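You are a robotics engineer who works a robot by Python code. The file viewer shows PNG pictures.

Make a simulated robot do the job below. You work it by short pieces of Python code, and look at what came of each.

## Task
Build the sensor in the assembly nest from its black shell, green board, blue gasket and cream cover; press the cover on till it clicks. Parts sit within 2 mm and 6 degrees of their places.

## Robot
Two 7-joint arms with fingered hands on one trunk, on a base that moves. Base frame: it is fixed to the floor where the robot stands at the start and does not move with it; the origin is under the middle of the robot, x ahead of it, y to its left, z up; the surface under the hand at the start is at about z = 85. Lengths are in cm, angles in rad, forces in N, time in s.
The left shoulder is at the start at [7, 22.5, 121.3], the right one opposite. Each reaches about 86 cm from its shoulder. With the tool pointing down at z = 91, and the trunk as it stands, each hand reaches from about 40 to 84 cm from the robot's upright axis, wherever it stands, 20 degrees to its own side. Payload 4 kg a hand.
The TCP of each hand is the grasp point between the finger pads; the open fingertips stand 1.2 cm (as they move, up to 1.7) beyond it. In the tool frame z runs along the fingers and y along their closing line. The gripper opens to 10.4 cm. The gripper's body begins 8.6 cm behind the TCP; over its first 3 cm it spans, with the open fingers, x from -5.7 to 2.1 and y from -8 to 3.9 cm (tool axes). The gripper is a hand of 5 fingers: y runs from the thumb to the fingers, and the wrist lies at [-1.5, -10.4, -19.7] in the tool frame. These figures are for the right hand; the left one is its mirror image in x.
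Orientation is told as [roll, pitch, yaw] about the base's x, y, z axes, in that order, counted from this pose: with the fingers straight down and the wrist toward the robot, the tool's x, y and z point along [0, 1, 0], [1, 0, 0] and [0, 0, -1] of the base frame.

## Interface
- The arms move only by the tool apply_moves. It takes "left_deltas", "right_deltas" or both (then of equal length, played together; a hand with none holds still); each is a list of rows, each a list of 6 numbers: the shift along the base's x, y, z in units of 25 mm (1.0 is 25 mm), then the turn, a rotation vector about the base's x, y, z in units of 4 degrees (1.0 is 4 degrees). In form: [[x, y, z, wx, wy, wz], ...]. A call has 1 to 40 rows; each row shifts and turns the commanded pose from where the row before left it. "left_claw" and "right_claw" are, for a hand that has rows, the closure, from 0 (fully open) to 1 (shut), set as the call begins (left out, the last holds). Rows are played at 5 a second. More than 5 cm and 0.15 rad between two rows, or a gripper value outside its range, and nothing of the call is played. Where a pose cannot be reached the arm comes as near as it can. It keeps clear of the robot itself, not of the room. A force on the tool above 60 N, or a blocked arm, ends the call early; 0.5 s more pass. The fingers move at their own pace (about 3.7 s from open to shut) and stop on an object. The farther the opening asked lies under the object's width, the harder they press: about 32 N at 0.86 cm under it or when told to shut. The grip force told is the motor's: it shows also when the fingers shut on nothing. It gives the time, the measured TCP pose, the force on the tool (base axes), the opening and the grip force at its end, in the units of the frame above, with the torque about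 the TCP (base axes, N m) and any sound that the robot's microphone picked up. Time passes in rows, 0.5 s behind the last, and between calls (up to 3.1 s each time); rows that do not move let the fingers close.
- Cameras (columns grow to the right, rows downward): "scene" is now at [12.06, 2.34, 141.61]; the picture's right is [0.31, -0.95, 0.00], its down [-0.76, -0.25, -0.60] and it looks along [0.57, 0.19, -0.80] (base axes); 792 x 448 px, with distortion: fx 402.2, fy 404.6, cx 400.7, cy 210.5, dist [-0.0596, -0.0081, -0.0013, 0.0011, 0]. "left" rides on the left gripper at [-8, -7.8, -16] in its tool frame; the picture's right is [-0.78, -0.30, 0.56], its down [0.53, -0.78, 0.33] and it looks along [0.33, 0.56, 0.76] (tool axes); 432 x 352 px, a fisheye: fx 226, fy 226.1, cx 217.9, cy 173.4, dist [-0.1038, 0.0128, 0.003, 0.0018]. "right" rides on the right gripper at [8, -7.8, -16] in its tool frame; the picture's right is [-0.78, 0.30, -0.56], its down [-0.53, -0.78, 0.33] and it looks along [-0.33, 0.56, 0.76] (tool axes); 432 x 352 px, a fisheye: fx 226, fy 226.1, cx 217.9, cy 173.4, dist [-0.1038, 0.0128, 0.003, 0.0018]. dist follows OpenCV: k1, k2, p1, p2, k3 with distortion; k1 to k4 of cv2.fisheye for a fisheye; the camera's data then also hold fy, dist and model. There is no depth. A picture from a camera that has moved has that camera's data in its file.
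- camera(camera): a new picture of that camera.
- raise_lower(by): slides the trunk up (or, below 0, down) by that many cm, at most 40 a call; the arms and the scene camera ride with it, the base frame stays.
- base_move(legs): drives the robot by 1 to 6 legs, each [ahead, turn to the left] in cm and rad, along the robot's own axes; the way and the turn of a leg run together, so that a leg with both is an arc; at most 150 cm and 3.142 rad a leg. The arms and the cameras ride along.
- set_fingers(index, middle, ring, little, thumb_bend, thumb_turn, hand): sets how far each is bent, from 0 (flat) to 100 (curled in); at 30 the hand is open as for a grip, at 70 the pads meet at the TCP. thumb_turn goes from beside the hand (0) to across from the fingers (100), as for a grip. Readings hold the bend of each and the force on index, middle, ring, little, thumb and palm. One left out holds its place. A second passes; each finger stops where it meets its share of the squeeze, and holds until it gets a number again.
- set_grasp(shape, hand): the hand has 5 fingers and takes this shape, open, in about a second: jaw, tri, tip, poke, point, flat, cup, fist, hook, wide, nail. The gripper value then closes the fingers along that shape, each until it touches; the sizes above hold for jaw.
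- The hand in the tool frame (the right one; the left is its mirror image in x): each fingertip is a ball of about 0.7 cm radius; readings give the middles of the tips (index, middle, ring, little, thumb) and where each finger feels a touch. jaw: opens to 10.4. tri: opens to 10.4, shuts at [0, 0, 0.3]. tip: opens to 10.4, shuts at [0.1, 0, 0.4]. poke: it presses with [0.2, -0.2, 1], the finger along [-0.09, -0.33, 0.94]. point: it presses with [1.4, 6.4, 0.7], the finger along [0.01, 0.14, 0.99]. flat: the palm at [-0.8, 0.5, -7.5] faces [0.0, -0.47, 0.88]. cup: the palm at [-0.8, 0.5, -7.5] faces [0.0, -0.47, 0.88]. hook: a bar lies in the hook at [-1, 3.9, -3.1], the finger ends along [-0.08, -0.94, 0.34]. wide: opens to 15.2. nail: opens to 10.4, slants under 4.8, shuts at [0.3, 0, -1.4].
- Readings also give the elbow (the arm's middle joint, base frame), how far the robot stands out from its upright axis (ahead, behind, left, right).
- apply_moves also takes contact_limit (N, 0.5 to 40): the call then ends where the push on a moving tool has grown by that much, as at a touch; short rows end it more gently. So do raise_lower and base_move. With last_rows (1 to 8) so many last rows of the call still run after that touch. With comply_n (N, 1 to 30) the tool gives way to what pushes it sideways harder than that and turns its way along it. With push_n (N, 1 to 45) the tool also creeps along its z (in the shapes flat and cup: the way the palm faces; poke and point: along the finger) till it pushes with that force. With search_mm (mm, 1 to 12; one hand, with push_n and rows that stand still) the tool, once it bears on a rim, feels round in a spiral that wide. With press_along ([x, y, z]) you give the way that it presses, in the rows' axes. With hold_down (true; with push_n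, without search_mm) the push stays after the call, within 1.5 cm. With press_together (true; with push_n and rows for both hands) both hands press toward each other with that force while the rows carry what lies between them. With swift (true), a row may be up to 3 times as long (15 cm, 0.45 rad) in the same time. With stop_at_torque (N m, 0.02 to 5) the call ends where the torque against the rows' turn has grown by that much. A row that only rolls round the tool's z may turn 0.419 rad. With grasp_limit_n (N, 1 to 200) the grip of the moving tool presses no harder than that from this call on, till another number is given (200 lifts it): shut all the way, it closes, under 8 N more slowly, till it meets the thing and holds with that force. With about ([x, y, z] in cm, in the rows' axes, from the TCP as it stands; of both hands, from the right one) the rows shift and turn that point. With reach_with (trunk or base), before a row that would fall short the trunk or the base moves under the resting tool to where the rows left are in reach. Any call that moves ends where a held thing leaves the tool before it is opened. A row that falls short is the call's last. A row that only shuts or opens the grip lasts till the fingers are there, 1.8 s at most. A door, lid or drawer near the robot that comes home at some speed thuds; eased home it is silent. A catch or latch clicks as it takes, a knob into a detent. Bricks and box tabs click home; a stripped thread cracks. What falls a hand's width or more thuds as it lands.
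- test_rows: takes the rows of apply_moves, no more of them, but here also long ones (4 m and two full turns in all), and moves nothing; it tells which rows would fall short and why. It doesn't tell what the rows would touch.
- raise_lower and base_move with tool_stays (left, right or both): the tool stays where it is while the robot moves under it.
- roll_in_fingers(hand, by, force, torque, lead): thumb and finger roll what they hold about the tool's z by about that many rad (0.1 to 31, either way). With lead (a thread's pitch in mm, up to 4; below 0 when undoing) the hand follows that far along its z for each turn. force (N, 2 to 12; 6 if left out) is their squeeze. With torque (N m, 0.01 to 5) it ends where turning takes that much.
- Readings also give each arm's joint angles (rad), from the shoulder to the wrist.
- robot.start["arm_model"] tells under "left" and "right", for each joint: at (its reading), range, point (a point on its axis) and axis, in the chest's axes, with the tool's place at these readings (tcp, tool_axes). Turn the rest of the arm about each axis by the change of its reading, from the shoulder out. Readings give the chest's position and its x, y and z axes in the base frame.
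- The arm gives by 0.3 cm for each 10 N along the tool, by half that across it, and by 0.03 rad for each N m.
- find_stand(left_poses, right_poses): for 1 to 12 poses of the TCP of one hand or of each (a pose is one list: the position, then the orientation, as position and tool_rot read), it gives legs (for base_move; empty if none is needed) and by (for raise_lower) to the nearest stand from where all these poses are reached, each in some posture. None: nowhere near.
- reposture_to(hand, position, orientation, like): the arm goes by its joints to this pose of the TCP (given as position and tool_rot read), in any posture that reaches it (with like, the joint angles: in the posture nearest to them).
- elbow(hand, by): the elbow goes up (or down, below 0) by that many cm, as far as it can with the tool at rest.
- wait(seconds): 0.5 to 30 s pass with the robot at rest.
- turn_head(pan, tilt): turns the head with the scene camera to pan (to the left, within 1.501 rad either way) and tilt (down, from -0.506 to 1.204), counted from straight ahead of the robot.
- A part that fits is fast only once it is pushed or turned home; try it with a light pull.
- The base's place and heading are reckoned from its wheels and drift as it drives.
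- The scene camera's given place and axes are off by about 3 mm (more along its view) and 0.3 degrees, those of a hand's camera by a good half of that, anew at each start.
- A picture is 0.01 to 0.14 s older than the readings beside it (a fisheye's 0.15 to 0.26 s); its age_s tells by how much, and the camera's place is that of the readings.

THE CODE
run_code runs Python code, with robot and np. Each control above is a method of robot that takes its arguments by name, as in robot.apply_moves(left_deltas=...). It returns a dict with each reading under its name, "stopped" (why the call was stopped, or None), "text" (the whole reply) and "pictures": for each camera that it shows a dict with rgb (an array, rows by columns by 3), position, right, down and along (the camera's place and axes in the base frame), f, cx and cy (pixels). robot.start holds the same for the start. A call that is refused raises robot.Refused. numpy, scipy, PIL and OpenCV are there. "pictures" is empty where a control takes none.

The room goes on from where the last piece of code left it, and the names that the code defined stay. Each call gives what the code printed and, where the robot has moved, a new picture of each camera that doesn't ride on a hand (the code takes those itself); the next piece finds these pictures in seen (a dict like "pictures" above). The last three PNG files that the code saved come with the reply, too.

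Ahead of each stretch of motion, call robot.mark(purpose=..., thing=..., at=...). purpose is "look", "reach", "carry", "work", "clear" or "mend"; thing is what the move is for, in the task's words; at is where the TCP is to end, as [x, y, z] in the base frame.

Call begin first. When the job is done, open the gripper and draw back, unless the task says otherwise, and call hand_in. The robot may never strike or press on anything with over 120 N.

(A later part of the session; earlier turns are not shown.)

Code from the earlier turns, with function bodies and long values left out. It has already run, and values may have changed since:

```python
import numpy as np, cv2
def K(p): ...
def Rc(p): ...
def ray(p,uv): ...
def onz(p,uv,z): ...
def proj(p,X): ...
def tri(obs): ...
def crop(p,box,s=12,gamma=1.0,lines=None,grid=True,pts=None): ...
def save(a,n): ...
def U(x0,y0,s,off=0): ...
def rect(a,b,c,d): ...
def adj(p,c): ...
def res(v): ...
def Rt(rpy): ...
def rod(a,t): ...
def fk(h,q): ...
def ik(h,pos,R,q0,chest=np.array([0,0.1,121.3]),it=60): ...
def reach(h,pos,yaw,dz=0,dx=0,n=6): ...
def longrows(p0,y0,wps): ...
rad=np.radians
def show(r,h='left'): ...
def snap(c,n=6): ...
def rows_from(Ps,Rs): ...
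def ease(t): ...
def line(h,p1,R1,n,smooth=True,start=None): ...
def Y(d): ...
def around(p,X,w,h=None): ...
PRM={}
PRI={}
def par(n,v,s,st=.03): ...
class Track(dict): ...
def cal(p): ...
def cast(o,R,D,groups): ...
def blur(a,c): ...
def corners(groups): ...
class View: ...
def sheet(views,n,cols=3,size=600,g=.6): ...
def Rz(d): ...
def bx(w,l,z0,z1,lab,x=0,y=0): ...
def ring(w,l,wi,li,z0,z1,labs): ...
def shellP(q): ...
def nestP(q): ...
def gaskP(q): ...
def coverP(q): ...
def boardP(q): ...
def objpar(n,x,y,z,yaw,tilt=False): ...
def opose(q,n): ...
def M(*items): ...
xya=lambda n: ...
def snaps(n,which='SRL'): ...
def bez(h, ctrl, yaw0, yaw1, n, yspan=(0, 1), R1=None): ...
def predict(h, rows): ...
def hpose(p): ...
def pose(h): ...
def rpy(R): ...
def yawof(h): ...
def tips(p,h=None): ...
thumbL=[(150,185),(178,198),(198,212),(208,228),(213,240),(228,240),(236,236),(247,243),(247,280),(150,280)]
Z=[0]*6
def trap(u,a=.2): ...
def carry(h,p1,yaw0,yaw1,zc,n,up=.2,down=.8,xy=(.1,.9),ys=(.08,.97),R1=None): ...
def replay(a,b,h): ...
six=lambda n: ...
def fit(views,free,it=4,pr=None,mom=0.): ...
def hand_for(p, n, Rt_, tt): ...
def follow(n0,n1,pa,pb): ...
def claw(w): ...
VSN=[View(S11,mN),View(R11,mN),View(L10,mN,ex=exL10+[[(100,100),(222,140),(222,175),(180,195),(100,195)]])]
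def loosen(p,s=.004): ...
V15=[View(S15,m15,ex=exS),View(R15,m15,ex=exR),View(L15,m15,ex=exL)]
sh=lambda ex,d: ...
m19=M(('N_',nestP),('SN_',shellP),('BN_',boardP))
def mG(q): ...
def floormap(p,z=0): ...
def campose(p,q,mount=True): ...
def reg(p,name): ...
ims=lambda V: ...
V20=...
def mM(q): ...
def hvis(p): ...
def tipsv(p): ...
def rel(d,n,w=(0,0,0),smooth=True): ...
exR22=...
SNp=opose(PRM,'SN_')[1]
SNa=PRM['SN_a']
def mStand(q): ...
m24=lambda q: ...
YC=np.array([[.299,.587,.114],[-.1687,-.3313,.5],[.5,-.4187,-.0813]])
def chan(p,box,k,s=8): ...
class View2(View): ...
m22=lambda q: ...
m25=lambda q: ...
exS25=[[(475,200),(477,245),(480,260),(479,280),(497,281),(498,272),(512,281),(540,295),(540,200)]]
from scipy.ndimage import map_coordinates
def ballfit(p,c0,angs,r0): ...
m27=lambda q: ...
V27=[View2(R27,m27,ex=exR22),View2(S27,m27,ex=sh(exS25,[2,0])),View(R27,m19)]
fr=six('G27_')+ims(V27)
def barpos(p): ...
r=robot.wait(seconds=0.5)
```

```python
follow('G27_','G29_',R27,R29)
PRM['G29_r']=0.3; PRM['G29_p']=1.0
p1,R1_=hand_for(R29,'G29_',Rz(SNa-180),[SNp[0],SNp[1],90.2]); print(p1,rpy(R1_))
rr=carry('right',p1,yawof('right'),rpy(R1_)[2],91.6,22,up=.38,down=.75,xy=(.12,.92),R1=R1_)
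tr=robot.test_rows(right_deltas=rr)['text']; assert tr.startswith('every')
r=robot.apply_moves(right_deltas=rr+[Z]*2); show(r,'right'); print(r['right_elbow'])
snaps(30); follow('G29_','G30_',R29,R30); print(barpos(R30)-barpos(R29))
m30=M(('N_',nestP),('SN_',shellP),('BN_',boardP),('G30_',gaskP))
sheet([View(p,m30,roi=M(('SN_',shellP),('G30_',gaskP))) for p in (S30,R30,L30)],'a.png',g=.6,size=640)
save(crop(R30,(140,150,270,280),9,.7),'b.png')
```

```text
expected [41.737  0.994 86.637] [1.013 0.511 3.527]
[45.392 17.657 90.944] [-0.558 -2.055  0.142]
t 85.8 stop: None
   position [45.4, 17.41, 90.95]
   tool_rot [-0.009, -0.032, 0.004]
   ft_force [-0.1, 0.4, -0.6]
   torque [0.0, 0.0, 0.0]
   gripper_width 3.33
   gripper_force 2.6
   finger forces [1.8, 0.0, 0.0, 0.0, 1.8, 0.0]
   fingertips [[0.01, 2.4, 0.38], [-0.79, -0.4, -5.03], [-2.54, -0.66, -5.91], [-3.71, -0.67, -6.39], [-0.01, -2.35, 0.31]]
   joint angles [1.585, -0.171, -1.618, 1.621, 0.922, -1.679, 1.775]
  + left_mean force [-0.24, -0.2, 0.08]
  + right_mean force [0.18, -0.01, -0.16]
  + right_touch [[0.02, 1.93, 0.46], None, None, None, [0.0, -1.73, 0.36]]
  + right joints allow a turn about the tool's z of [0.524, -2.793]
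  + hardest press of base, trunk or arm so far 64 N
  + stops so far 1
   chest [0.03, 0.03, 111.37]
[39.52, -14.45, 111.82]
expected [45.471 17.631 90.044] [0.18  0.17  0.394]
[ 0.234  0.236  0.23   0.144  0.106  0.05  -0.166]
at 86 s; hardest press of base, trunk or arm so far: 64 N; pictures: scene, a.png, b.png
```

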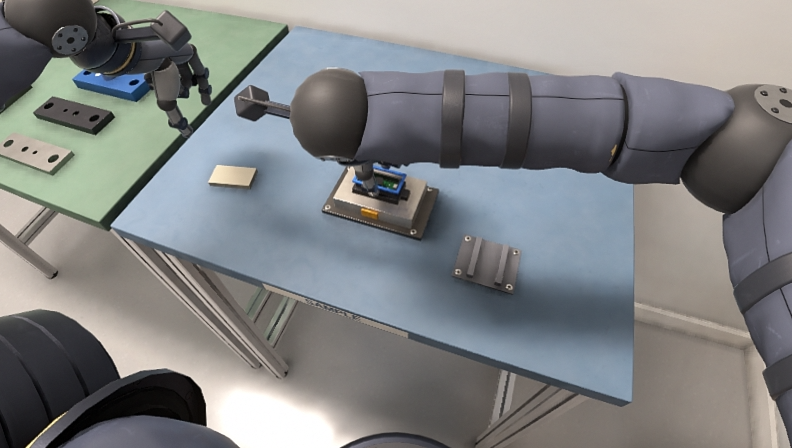

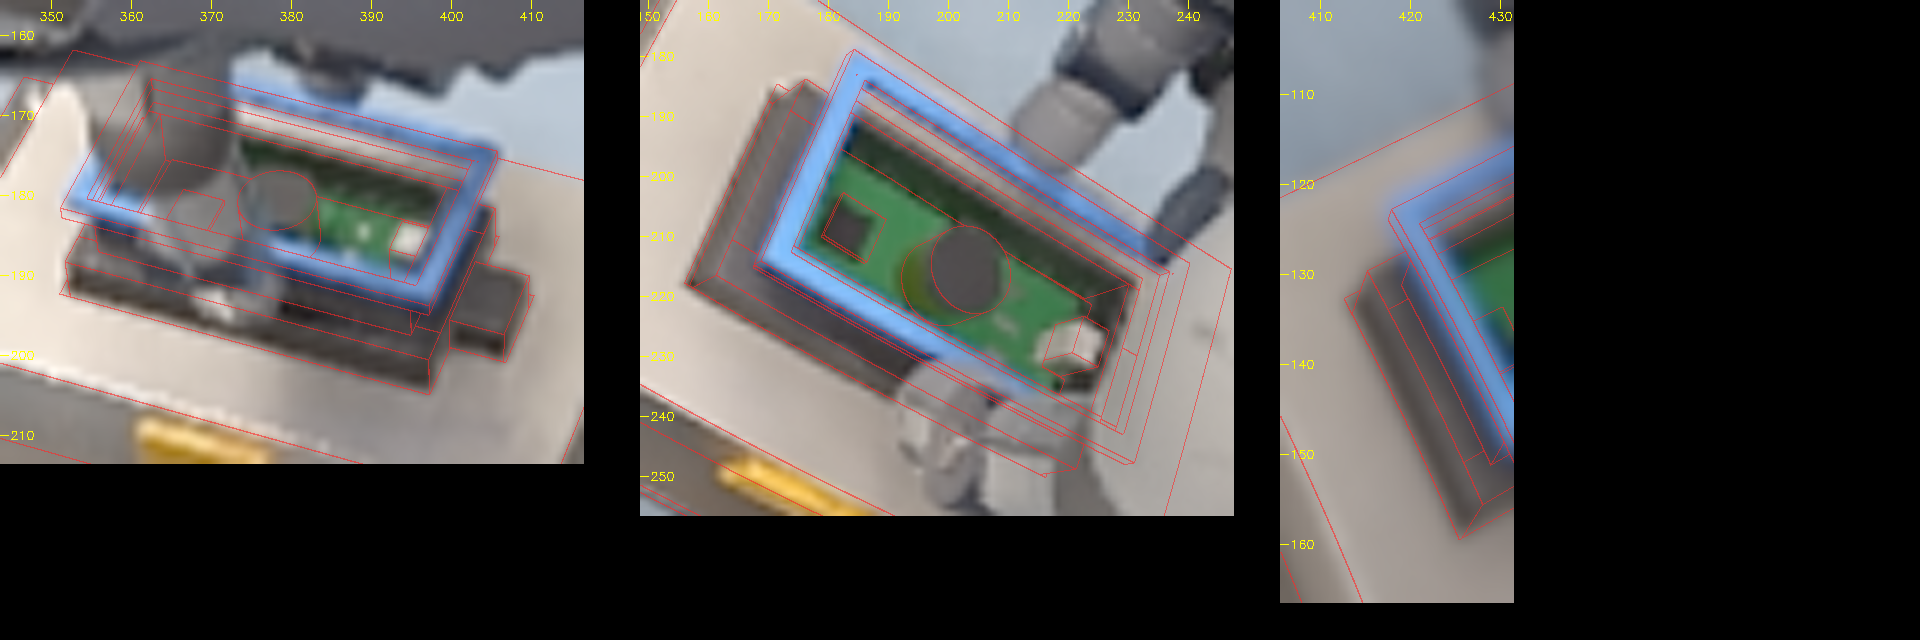

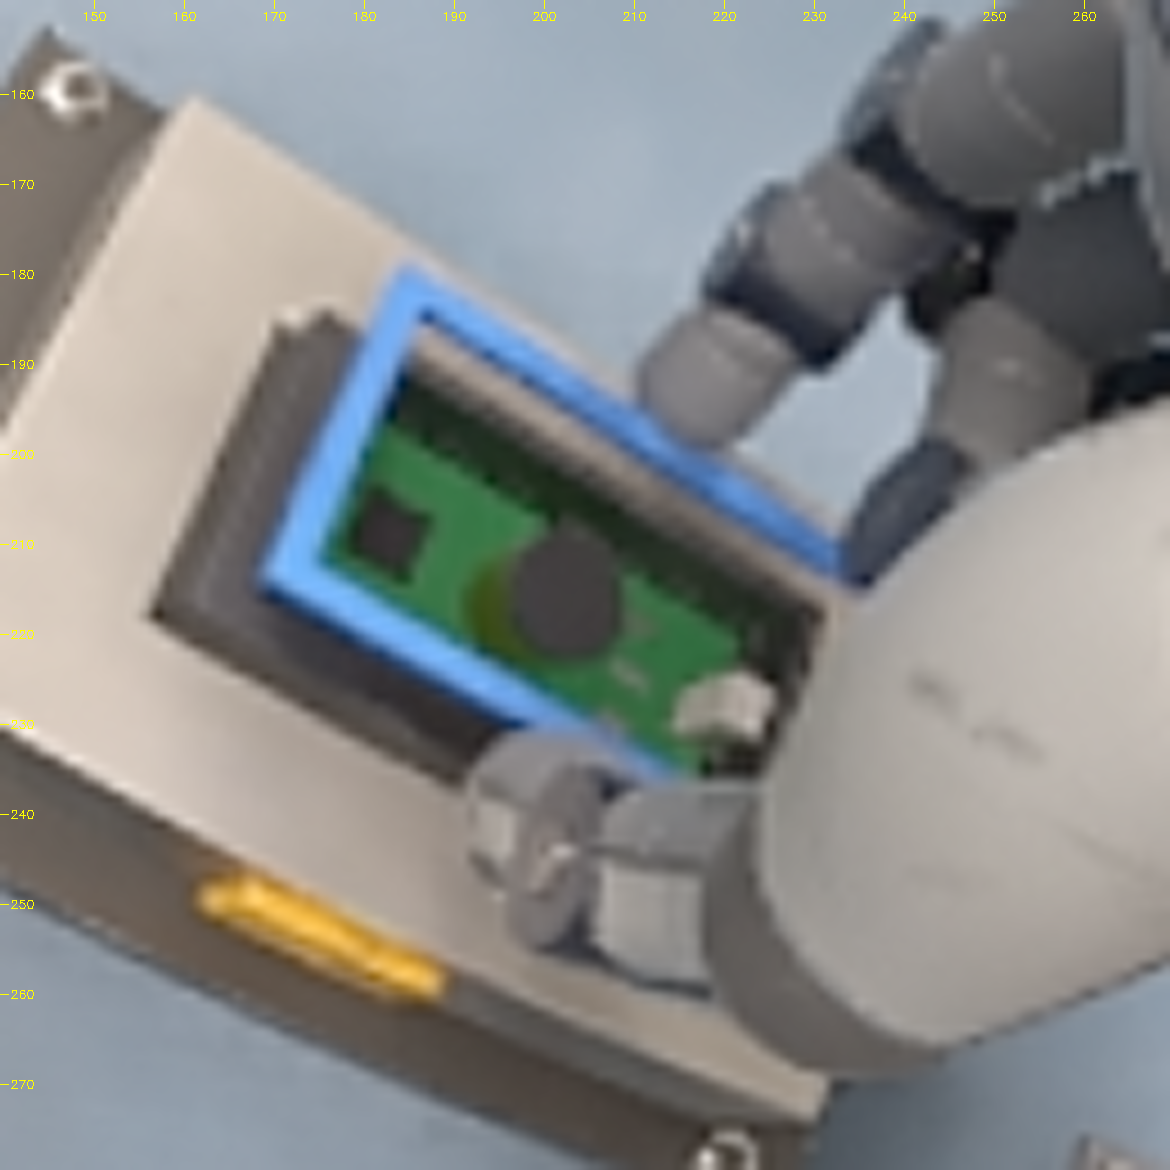

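```python
exR30=[[(189,236),(197,228),(206,230),(211,235),(222,234),(226,224),(232,216),(231,207),(240,195),(242,150),(300,150),(300,300),(228,271),(216,262),(197,258),(189,246)],(218,191,10),(226,180,11),[(159,247),(168,244),(192,257),(188,264),(159,253)]]
exS30=[[(330,130),(440,130),(440,164),(410,166),(404,169),(400,168),(397,171),(386,171),(380,166),(374,166),(374,178),(379,187),(380,195),(372,198),(364,196),(359,187),(358,181),(353,176),(352,168),(330,168)]]
exL30=[[(420,60),(440,60),(440,114),(424,112)]]
V30=[View2(S30,m30,ex=exS30),View2(R30,m30,ex=exR30),View2(L30,m30,ex=exL30)]
PRI['G30_r']=(0,2);PRI['G30_p']=(0.3,1.5)
fit(V30,ims(V30),6,pr=[],mom=.5)
fr=six('G30_')+xya('SN_')+['SN_z']+six('BN_')+ims(V30); fit(V30+[V27[2],V20[1]],fr,14,pr=fr,mom=.6)
sheet([View(p,m30,ex=e,roi=M(('SN_',shellP),('G30_',gaskP))) for p,e in zip((S30,R30,L30),(exS30,exR30,exL30))],'a.png',g=.6,size=640)
```

```text
| last step 0.54
G30_x=45.535(0.007), G30_y=17.579(0.008), G30_z=90.148(0.011), G30_a=-0.180(0.172), G30_r=-0.391(0.275), G30_p=1.367(0.213), SN_x=45.483(0.006), SN_y=17.684(0.007), SN_a=179.837(0.105), SN_z=87.594(0.008), BN_x=45.526(0.014), BN_y=17.711(0.014), BN_z=88.488(0.013), BN_a=178.763(0.516), BN_r=2.035(0.357), BN_p=0.699(0.433), iL30_a=-0.0002(0.001), iL30_b=0.0002(0.001), iL30_x=0.022(0.020), iL30_y=-0.033(0.027), iL30_z=0.005(0.036), iR30_a=0.0013(0.000), iR30_b=0.0015(0.000), iR30_x=0.039(0.004), iR30_y=-0.011(0.004), iR30_z=-0.020(0.010), iS30_a=0.0000(0.000), iS30_b=-0.0000(0.000), iS30_x=-0.012(0.015), iS30_y=0.014(0.015), iS30_z=0.012(0.015) | last step 1.16
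at 86 s; hardest press of base, trunk or arm so far: 64 N; pictures: a.png
```

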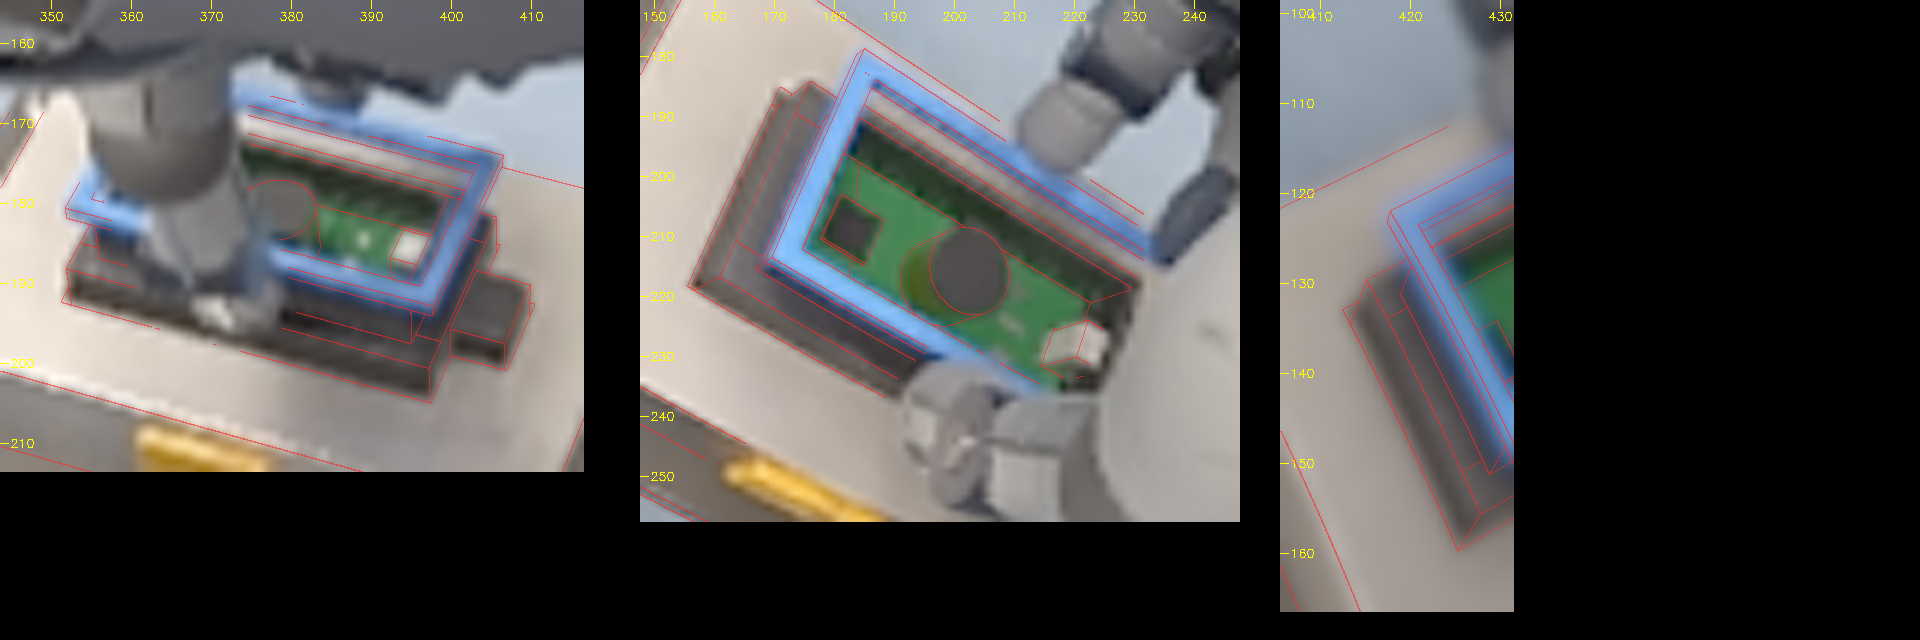

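```python
rr=rel([-.05,.105,-.13],2)+rel([0,0,-1.05],6,smooth=False)+rel([0,0,-.13],2,smooth=False)+[Z]
r=robot.apply_moves(right_deltas=rr,contact_limit=2); show(r,'right')
snaps(31); print(barpos(R31)-barpos(R30))
objpar('G31_',45.483,17.684,88.84,-.2,tilt=True)
m31=M(('N_',nestP),('SN_',shellP),('BN_',boardP),('G31_',gaskP))
exs=(sh(exS30,[0,6]),exR30,exL30)
V31=[View2(p,m31,ex=e,roi=M(('SN_',shellP))) for p,e in zip((S31,R31,L31),exs)]
fit(V31,ims(V31),6,pr=[],mom=.5)
fr=six('G31_'); fit(V31,fr+ims(V31),12,pr=fr,mom=.6)
sheet(V31,'a.png',g=.6,size=640); save(crop(R31,(140,150,270,280),9,.7),'b.png')
```

```text
t 88.3 stop: None
   position [45.31, 17.62, 89.53]
   tool_rot [-0.009, -0.032, 0.004]
   ft_force [-0.9, -0.9, 1.3]
   torque [0.01, 0.01, 0.04]
   gripper_width 3.33
   gripper_force 1.6
   finger forces [2.0, 0.0, 0.1, 0.1, 1.8, 0.0]
   fingertips [[0.01, 2.4, 0.38], [-0.79, -0.4, -5.03], [-2.54, -0.66, -5.91], [-3.71, -0.67, -6.39], [-0.01, -2.35, 0.31]]
   joint angles [1.562, -0.176, -1.639, 1.613, 0.899, -1.667, 1.785]
  + right_touch [[0.08, 1.98, 0.37], None, None, None, [-0.01, -1.72, 0.32]]
  + right joints allow a turn about the tool's z of [0.524, -2.793]
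  + hardest press of base, trunk or arm so far 64 N
  + stops so far 1
   chest [0.03, 0.01, 111.37]
code60:8: RuntimeWarning: invalid value encountered in scalar divide
  s=np.arange(-7,7,.1); q=np.array(c)+s[:,None]*np.array(d); v=map_coordinates(cb,[q[:,1],q[:,0]],order=1); v=np.maximum(v-v.max()*.55,0); out.append((v*s).sum()/v.sum())
[   nan    nan    nan -0.241 -0.285  0.263  0.491]
 | last step 0.53
G31_x=45.477(0.008), G31_y=17.698(0.010), G31_z=88.917(0.012), G31_a=-0.266(0.223), G31_r=-0.445(0.356), G31_p=1.200(0.267) | last step 0.44
at 88 s; hardest press of base, trunk or arm so far: 64 N; pictures: scene, a.png, b.png
```

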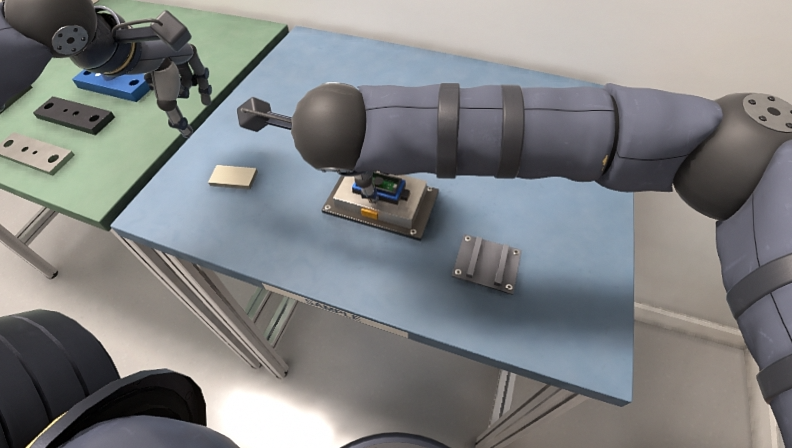

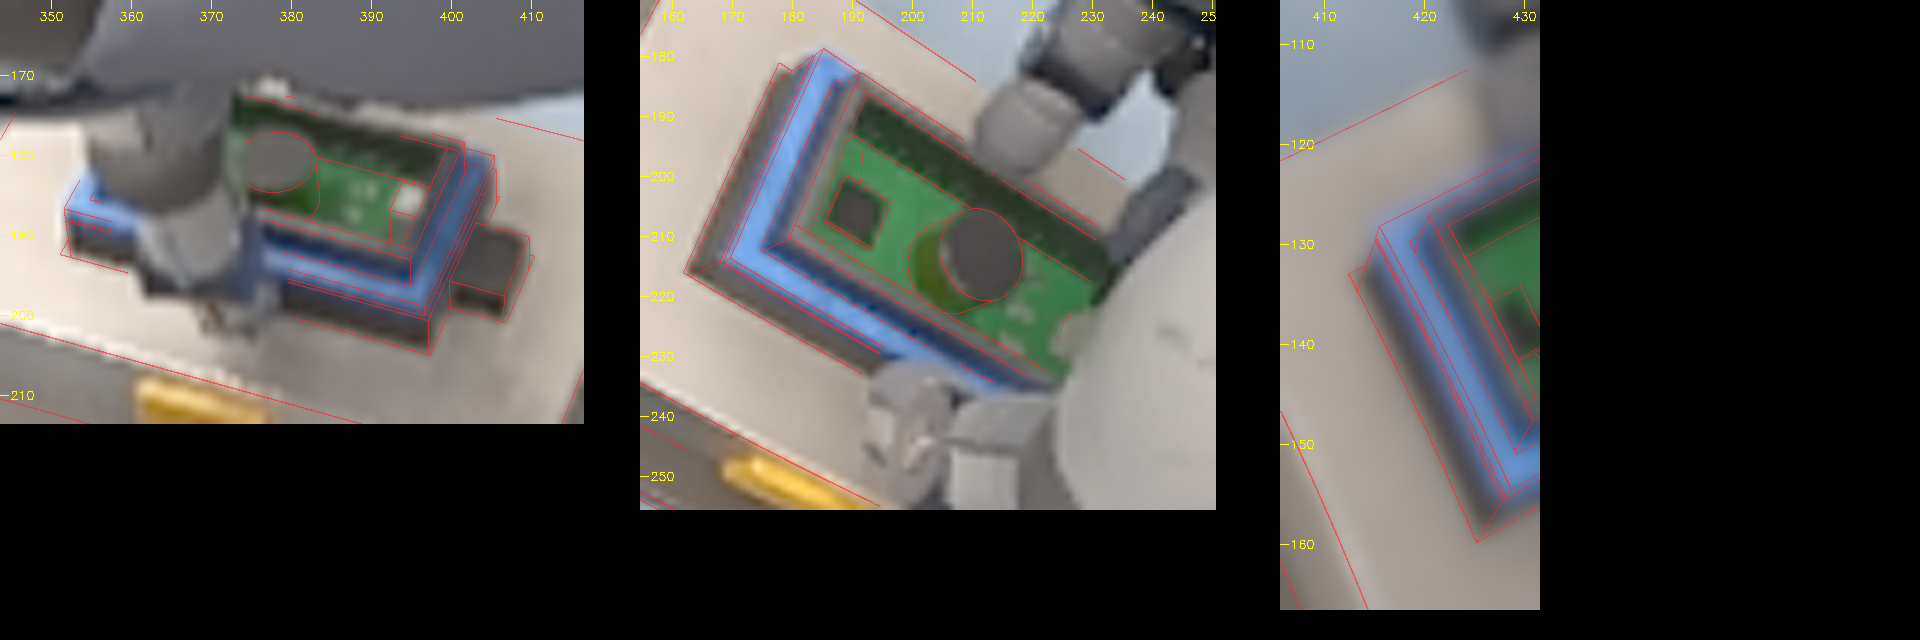

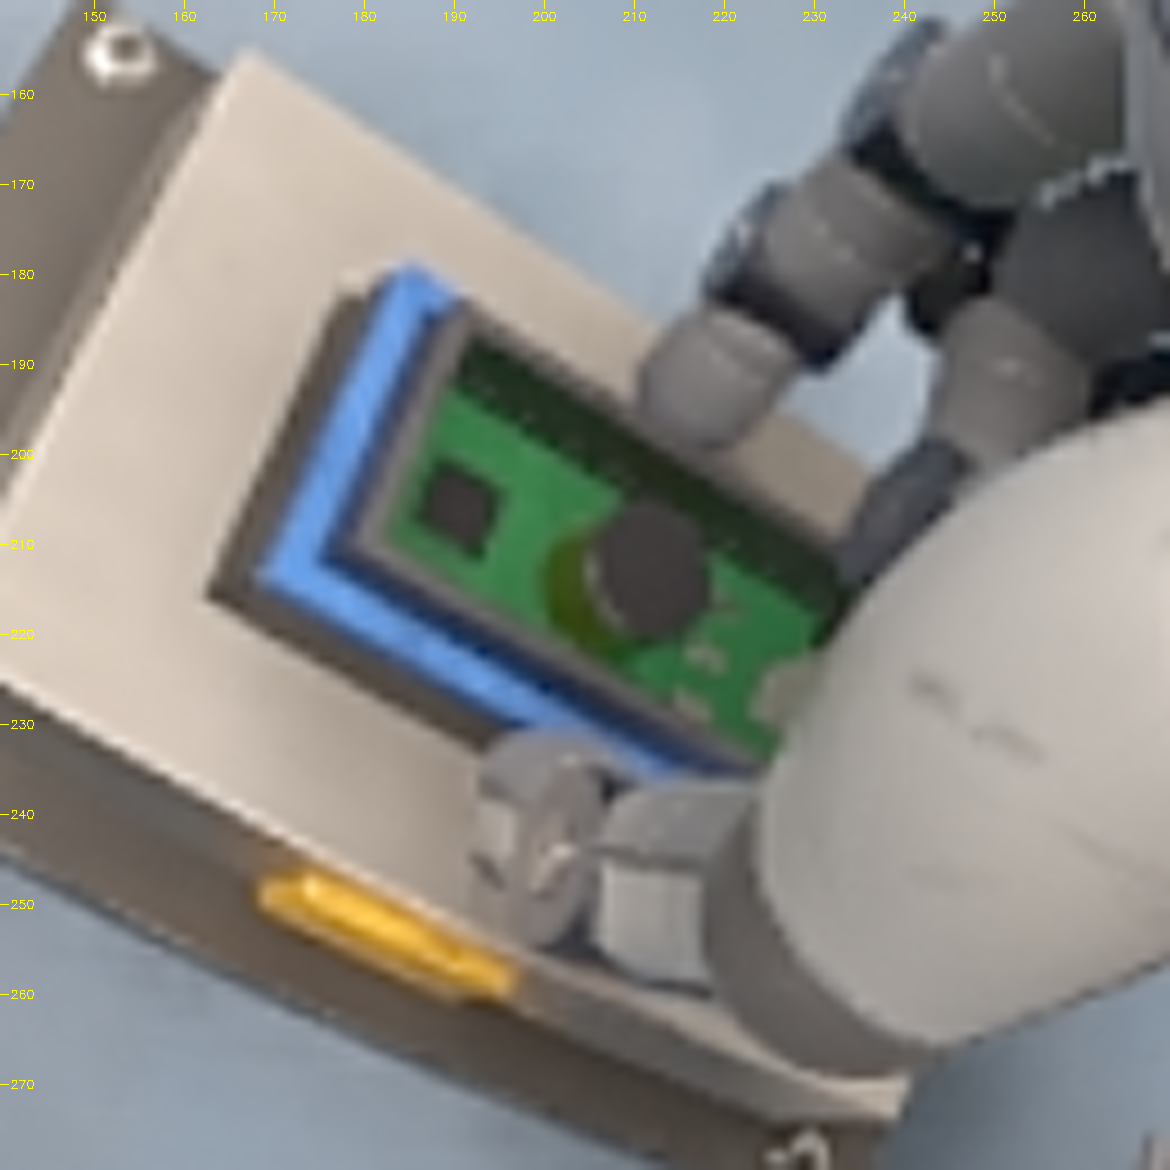

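```python
robot.mark(purpose='clear',thing='blue gasket',at=[45.4,17.7,93])
r=robot.apply_moves(right_deltas=rel([0,0,-.06],1)+[Z]*2+rel([0,0,3.4],5),right_claw=claw(5.2)); show(r,'right')
snaps(32)
Cp=opose(PRM,'C_')[1]; Ca=PRM['C_a']
robot.mark(purpose='reach',thing='cream cover',at=[float(Cp[0]),float(Cp[1]),86.2])
rr=bez('right',[[44.5,10,94.5],[42,-7,93]],0,0,14)
lr=bez('left',[[Cp[0],Cp[1],92],[Cp[0],Cp[1],87.8]],13,Ca,14)
print(predict('right',rr)[::3]); print(predict('left',lr)[::3]); tr=robot.test_rows(left_deltas=lr,right_deltas=rr)['text']; print(tr)
save(np.hstack([crop(p,around(p,Cp+[0,0,.5],60),10,.9) for p in (S32,L8,L15)]),'b.png')
save(crop(R32,(110,160,240,290),8,.7),'a.png')
assert tr.startswith('every') and predict('right',rr)[:,1].min()>-40
r=robot.apply_moves(left_deltas=lr+[Z]*2,right_deltas=rr+[Z]*2); show(r); print(r['left_elbow'],r['right_elbow'])
snaps(33)
save(np.hstack([crop(p,(0,0,432,352),2,.8,grid=False) for p in (L33,R33)]),'c.png')
```

```text
t 91.1 stop: None
   position [45.4, 17.57, 92.91]
   tool_rot [-0.009, -0.032, 0.004]
   ft_force [-0.3, 0.6, -0.6]
   torque [-0.03, -0.01, 0.02]
   gripper_width 5.26
   gripper_force 0.0
   finger forces [0.0, 0.1, 0.0, 0.0, 0.1, 0.0]
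   fingertips [[0.04, 3.31, 0.38], [-0.91, -0.46, -4.7], [-2.45, -0.67, -5.65], [-3.65, -0.8, -6.21], [-0.03, -3.44, 0.32]]
   joint angles [1.606, -0.173, -1.574, 1.62, 0.941, -1.71, 1.751]
  + right joints allow a turn about the tool's z of [0.524, -2.793]
  + hardest press of base, trunk or arm so far 64 N
  + stops so far 1
   chest [0.03, 0.02, 111.37]
[[ 39.113 -14.673 112.56   -1.704   0.   ]
 [ 39.695 -17.706 112.761  -1.728   0.001]
 [ 40.001 -24.124 112.793  -1.754   0.   ]
 [ 38.484 -32.552 112.482  -1.744   0.   ]
 [ 35.77  -38.781 112.128  -1.704   0.   ]]
[[  5.716  55.468 109.199  -1.279   0.   ]
 [  5.389  55.437 108.956  -1.258   0.001]
 [  5.047  55.401 108.735  -1.213   0.   ]
 [  4.888  55.386 108.664  -1.157   0.001]
 [  4.918  55.391 108.703  -1.117   0.   ]]
every row is in reach
left fingertips at the last pose, as now bent (base frame): [[45.4, 41.5, 87.4], [41.7, 41.5, 92.5], [41.1, 43.0, 93.4], [40.7, 44.1, 94.0], [39.1, 40.0, 87.5]]
right fingertips at the last pose, as now bent (base frame): [[45.2, -7.1, 92.6], [41.5, -8.0, 97.7], [41.2, -9.5, 98.6], [41.1, -10.7, 99.2], [38.5, -7.1, 92.7]]
t 94.4 stop: None
   position [42.33, 40.8, 87.59]
   tool_rot [-0.002, 0.006, 0.223]
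   ft_force [0.0, 0.8, -0.1]
   torque [-0.02, 0.0, -0.02]
   gripper_width 4.9
   gripper_force 0.1
   finger forces [0.0, 0.0, 0.0, 0.1, 0.0, 0.0]
   fingertips [[-0.02, 3.21, 0.36], [0.81, -0.43, -4.71], [2.38, -0.66, -5.59], [3.67, -0.85, -6.21], [0.06, -3.35, 0.32]]
   joint angles [2.079, 1.693, -2.182, 2.272, 0.949, -1.108, 0.946]
  + left_mean force [0.19, -0.29, -0.08]
  + right_mean force [-0.12, -0.2, -0.43]
  + left joints allow a turn about the tool's z of [3.84, -1.92]
  + right joints allow a turn about the tool's z of [2.094, -4.538]
  + hardest press of base, trunk or arm so far 64 N
  + stops so far 1
   chest [-0.01, 0.08, 111.15]
[4.79, 55.57, 109.24] [35.67, -39.49, 112.34]
at 94 s; hardest press of base, trunk or arm so far: 64 N; pictures: scene, b.png, a.png, c.png
```

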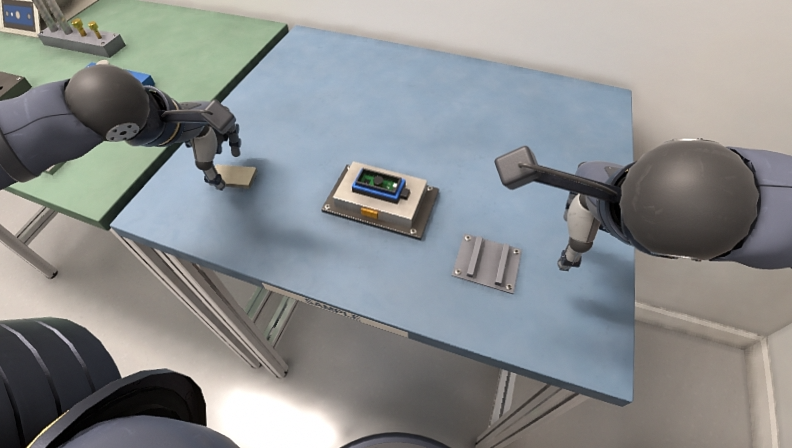

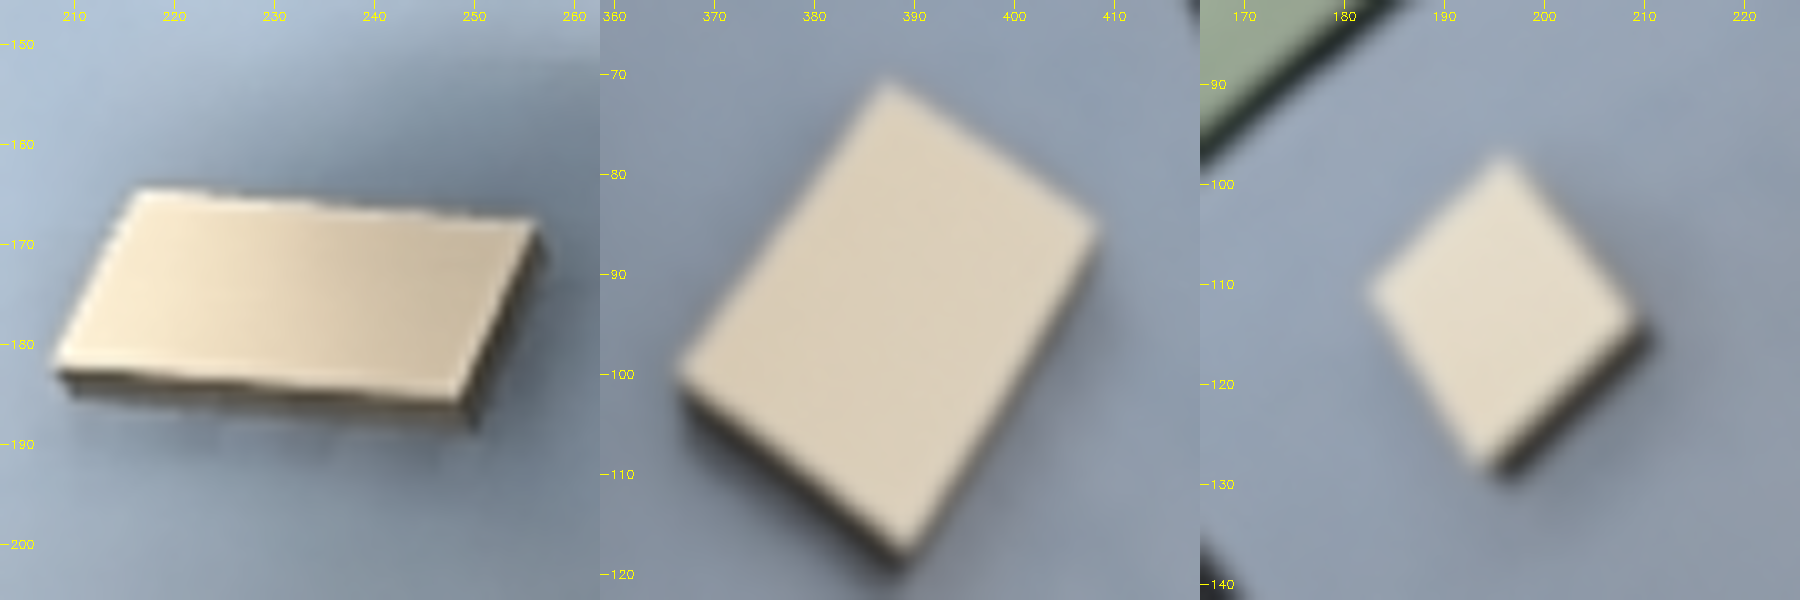

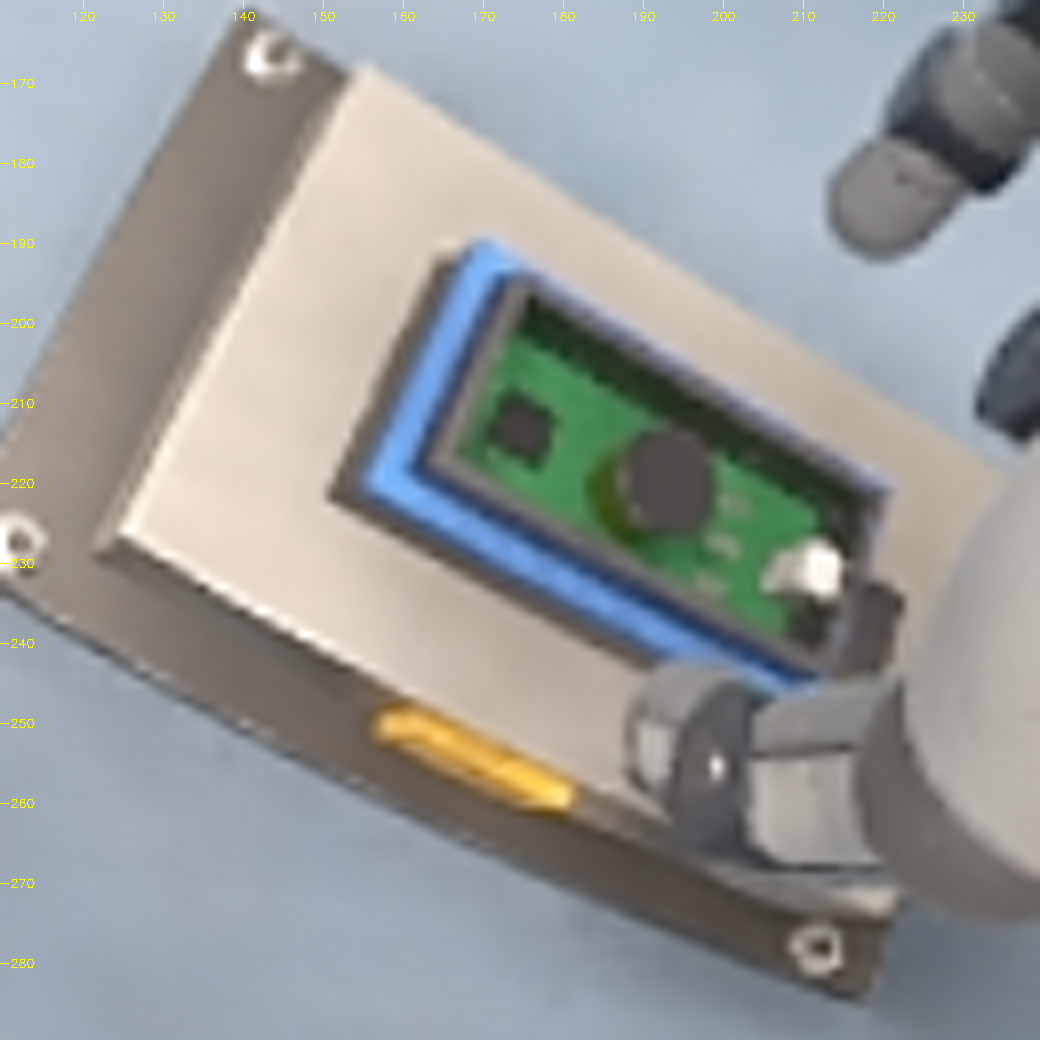

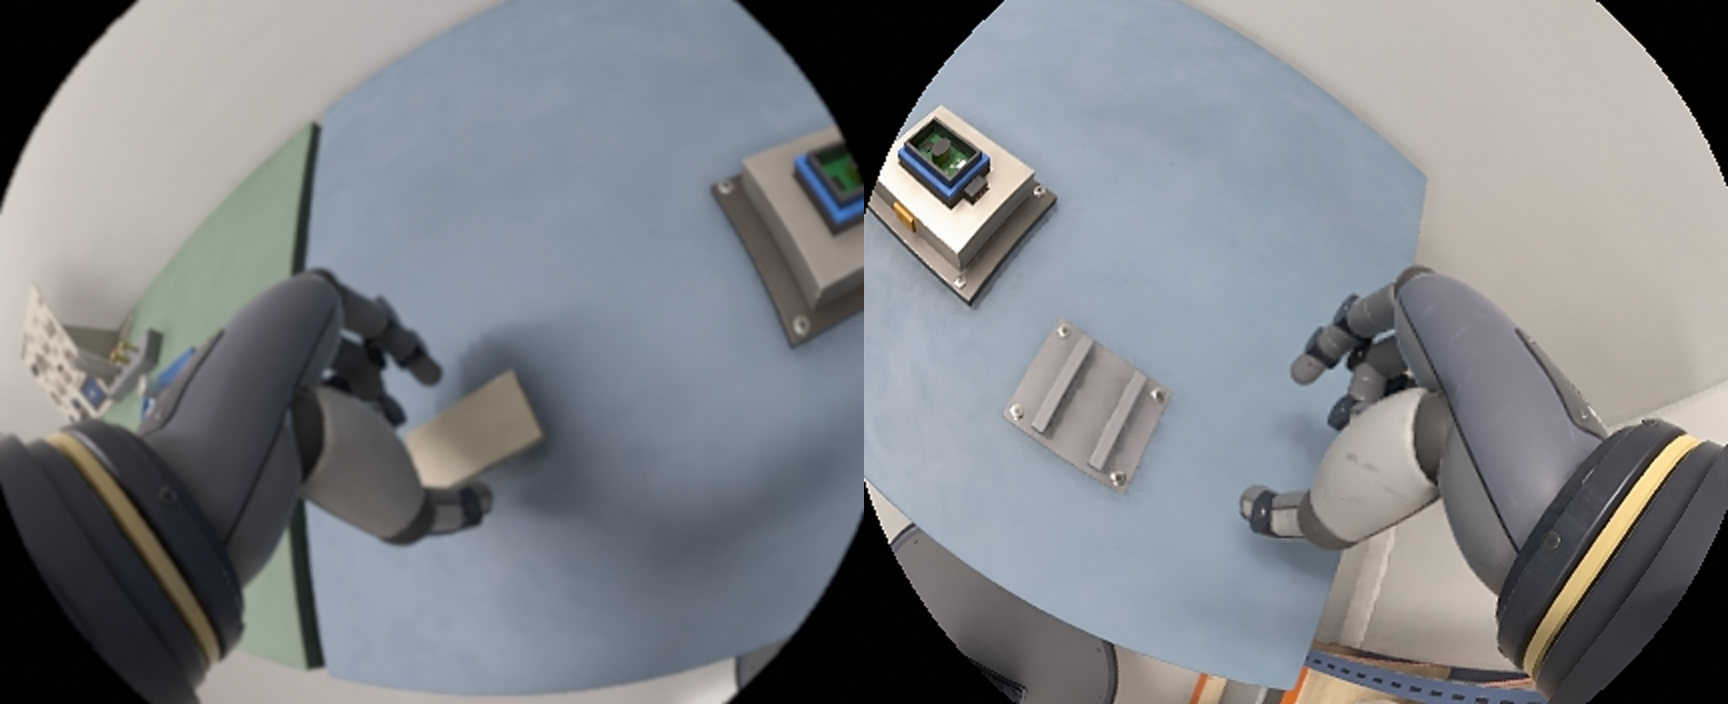

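```python
objpar('GN_',45.483,17.69,88.83,-.2,tilt=True)
m33=M(('N_',nestP),('SN_',shellP),('BN_',boardP),('GN_',gaskP))
mC=M(('C_',coverP))
exR32=[[(186,241),(200,239),(219,240),(222,225),(229,214),(229,200),(240,190),(300,190),(300,280),(186,280)],[(154,247),(162,245),(184,257),(181,264),(154,254)]]
V33=[View2(S33,m33),View2(R33,m33),View2(L33,m33),View2(R32,m33,ex=exR32),View(L33,mC,ex=[thumbL]),View(S32,mC),View(L20,mC),View(L20,m19),View(L15,mC),V15[2],View(L10,mC),VSN[2]]
for v in V33:
    q=Track(PRM); v.model(q); campose(v.p,q); v.names=sorted(q.used)
fit(V33,ims(V33),5,pr=[],mom=.5)
fr=six('GN_')+six('BN_')+xya('SN_')+['SN_z']+xya('C_')+['cW','cL','cH']; fit(V33,fr+ims(V33),10,pr=fr,mom=.6)
print(hvis(L33)[0],rpy(hvis(L33)[1]),tipsv(L33)[[0,4]])
sheet([View(p,m33,roi=M(('SN_',shellP))) for p in (S33,R33,R32)]+[V33[4],V33[5],V33[8]],'a.png')
```

```text
| last step 0.52
GN_x=45.503(0.007), GN_y=17.737(0.008), GN_z=88.864(0.009), GN_a=0.131(0.139), GN_r=0.242(0.204), GN_p=0.280(0.236), BN_x=45.539(0.014), BN_y=17.716(0.013), BN_z=88.440(0.015), BN_a=179.240(0.423), BN_r=2.058(0.362), BN_p=0.158(0.236), SN_x=45.495(0.006), SN_y=17.733(0.007), SN_a=180.111(0.112), SN_z=87.544(0.008), C_x=42.395(0.008), C_y=40.760(0.011), C_a=12.504(0.095), cW=3.628(0.009), cL=6.640(0.012), cH=0.866(0.012) | last step 0.36
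[42.425 40.716 87.742] [-0.274  0.197 12.722] [[45.559 41.401 87.371]
 [39.143 40.035 87.433]]
at 94 s; hardest press of base, trunk or arm so far: 64 N; pictures: a.png
```

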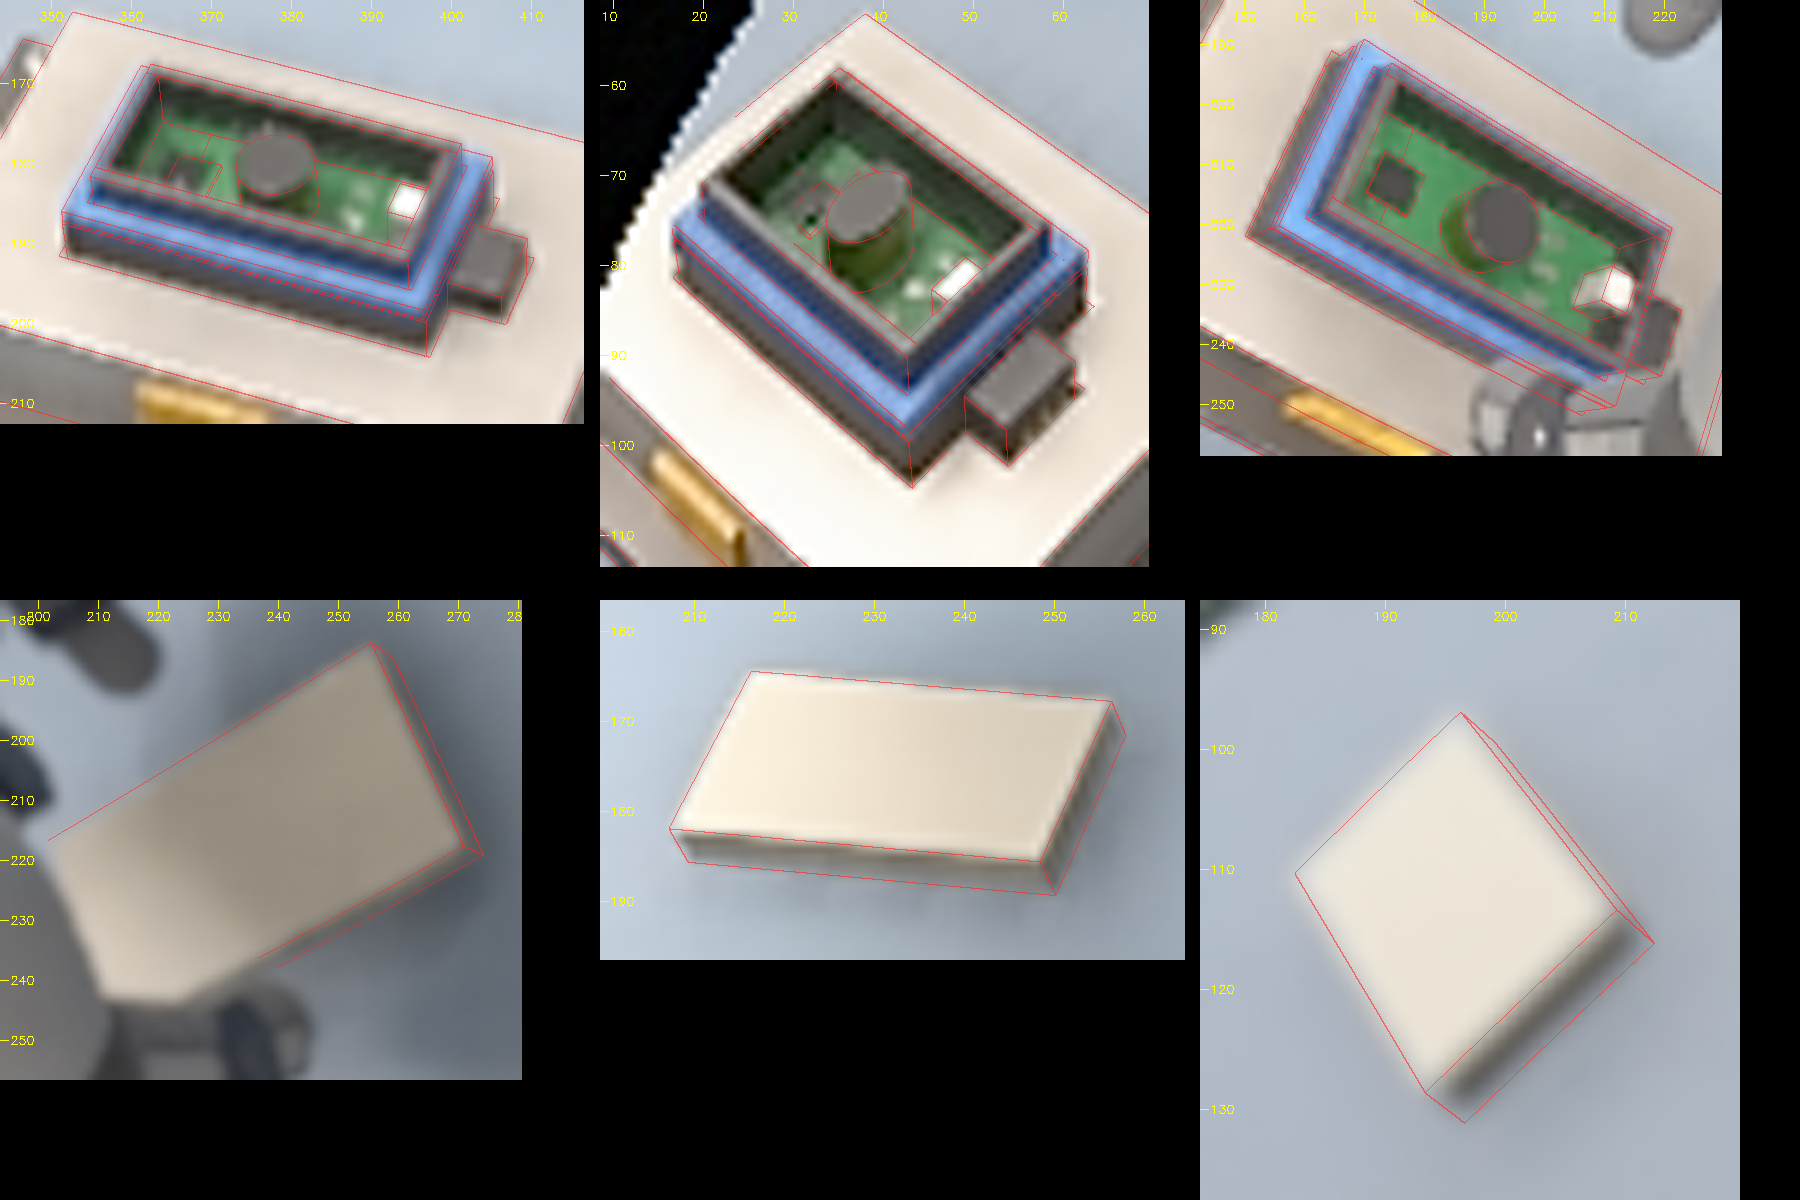

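```python
w=-1.2*np.array([-np.sin(rad(12.6)),np.cos(rad(12.6)),0])+[.25,.05,-.15]
lr=rel([-.03,.04,-1.33],3,w)+rel([0,0,-.48],6,smooth=False)
r=robot.apply_moves(left_deltas=lr,contact_limit=2.5); show(r)
snaps(34)
V34=[View(L34,mC,ex=[thumbL,(214,186,10)]),View(L34,m33)]; fit(V34,ims(V34),12,pr=[],mom=.6); print(hvis(L34)[0],rpy(hvis(L34)[1]),tipsv(L34)[[0,4]])
save(np.hstack([crop(cal(p),around(p,Cp+[0,0,1],w_),s_,.6,pts=tipsv(L34)[[0,4]]) for p,w_,s_ in ((S34,72,10),(L34,90,8))]),'c.png')
```

```text
t 96.6 stop: stopped in row 8 (left hand): the force on the tool changed by as much as was asked; the commanded pose now lies on the row's line, as far along as the tool got
   position [42.33, 40.82, 86.25]
   tool_rot [-0.001, -0.017, 0.223]
   ft_force [0.4, 0.0, -0.1]
   torque [0.03, 0.03, 0.01]
   gripper_width 4.92
   gripper_force 0.1
   finger forces [0.1, 0.0, 0.1, 0.1, 0.4, 0.0]
   fingertips [[-0.02, 3.21, 0.36], [0.81, -0.43, -4.71], [2.38, -0.66, -5.59], [3.67, -0.85, -6.21], [0.06, -3.35, 0.32]]
   joint angles [2.042, 1.696, -2.211, 2.274, 0.874, -1.056, 0.986]
  + left_touch [None, None, None, None, [-0.42, -3.69, 1.17]]
  + left joints allow a turn about the tool's z of [3.84, -1.92]
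  + hardest press of base, trunk or arm so far 64 N
  + stops so far 1
  + stopped in row 8 (left hand) the force on the tool changed by as much as was asked; the commanded pose now lies on the row's line, as far along as the tool got
   chest [-0.03, 0.06, 111.15]
 | last step 0.27
[42.411 40.764 86.296] [-0.011 -0.951 12.673] [[45.552 41.45  85.989]
 [39.135 40.089 85.921]]
at 97 s; hardest press of base, trunk or arm so far: 64 N; pictures: scene, c.png
```

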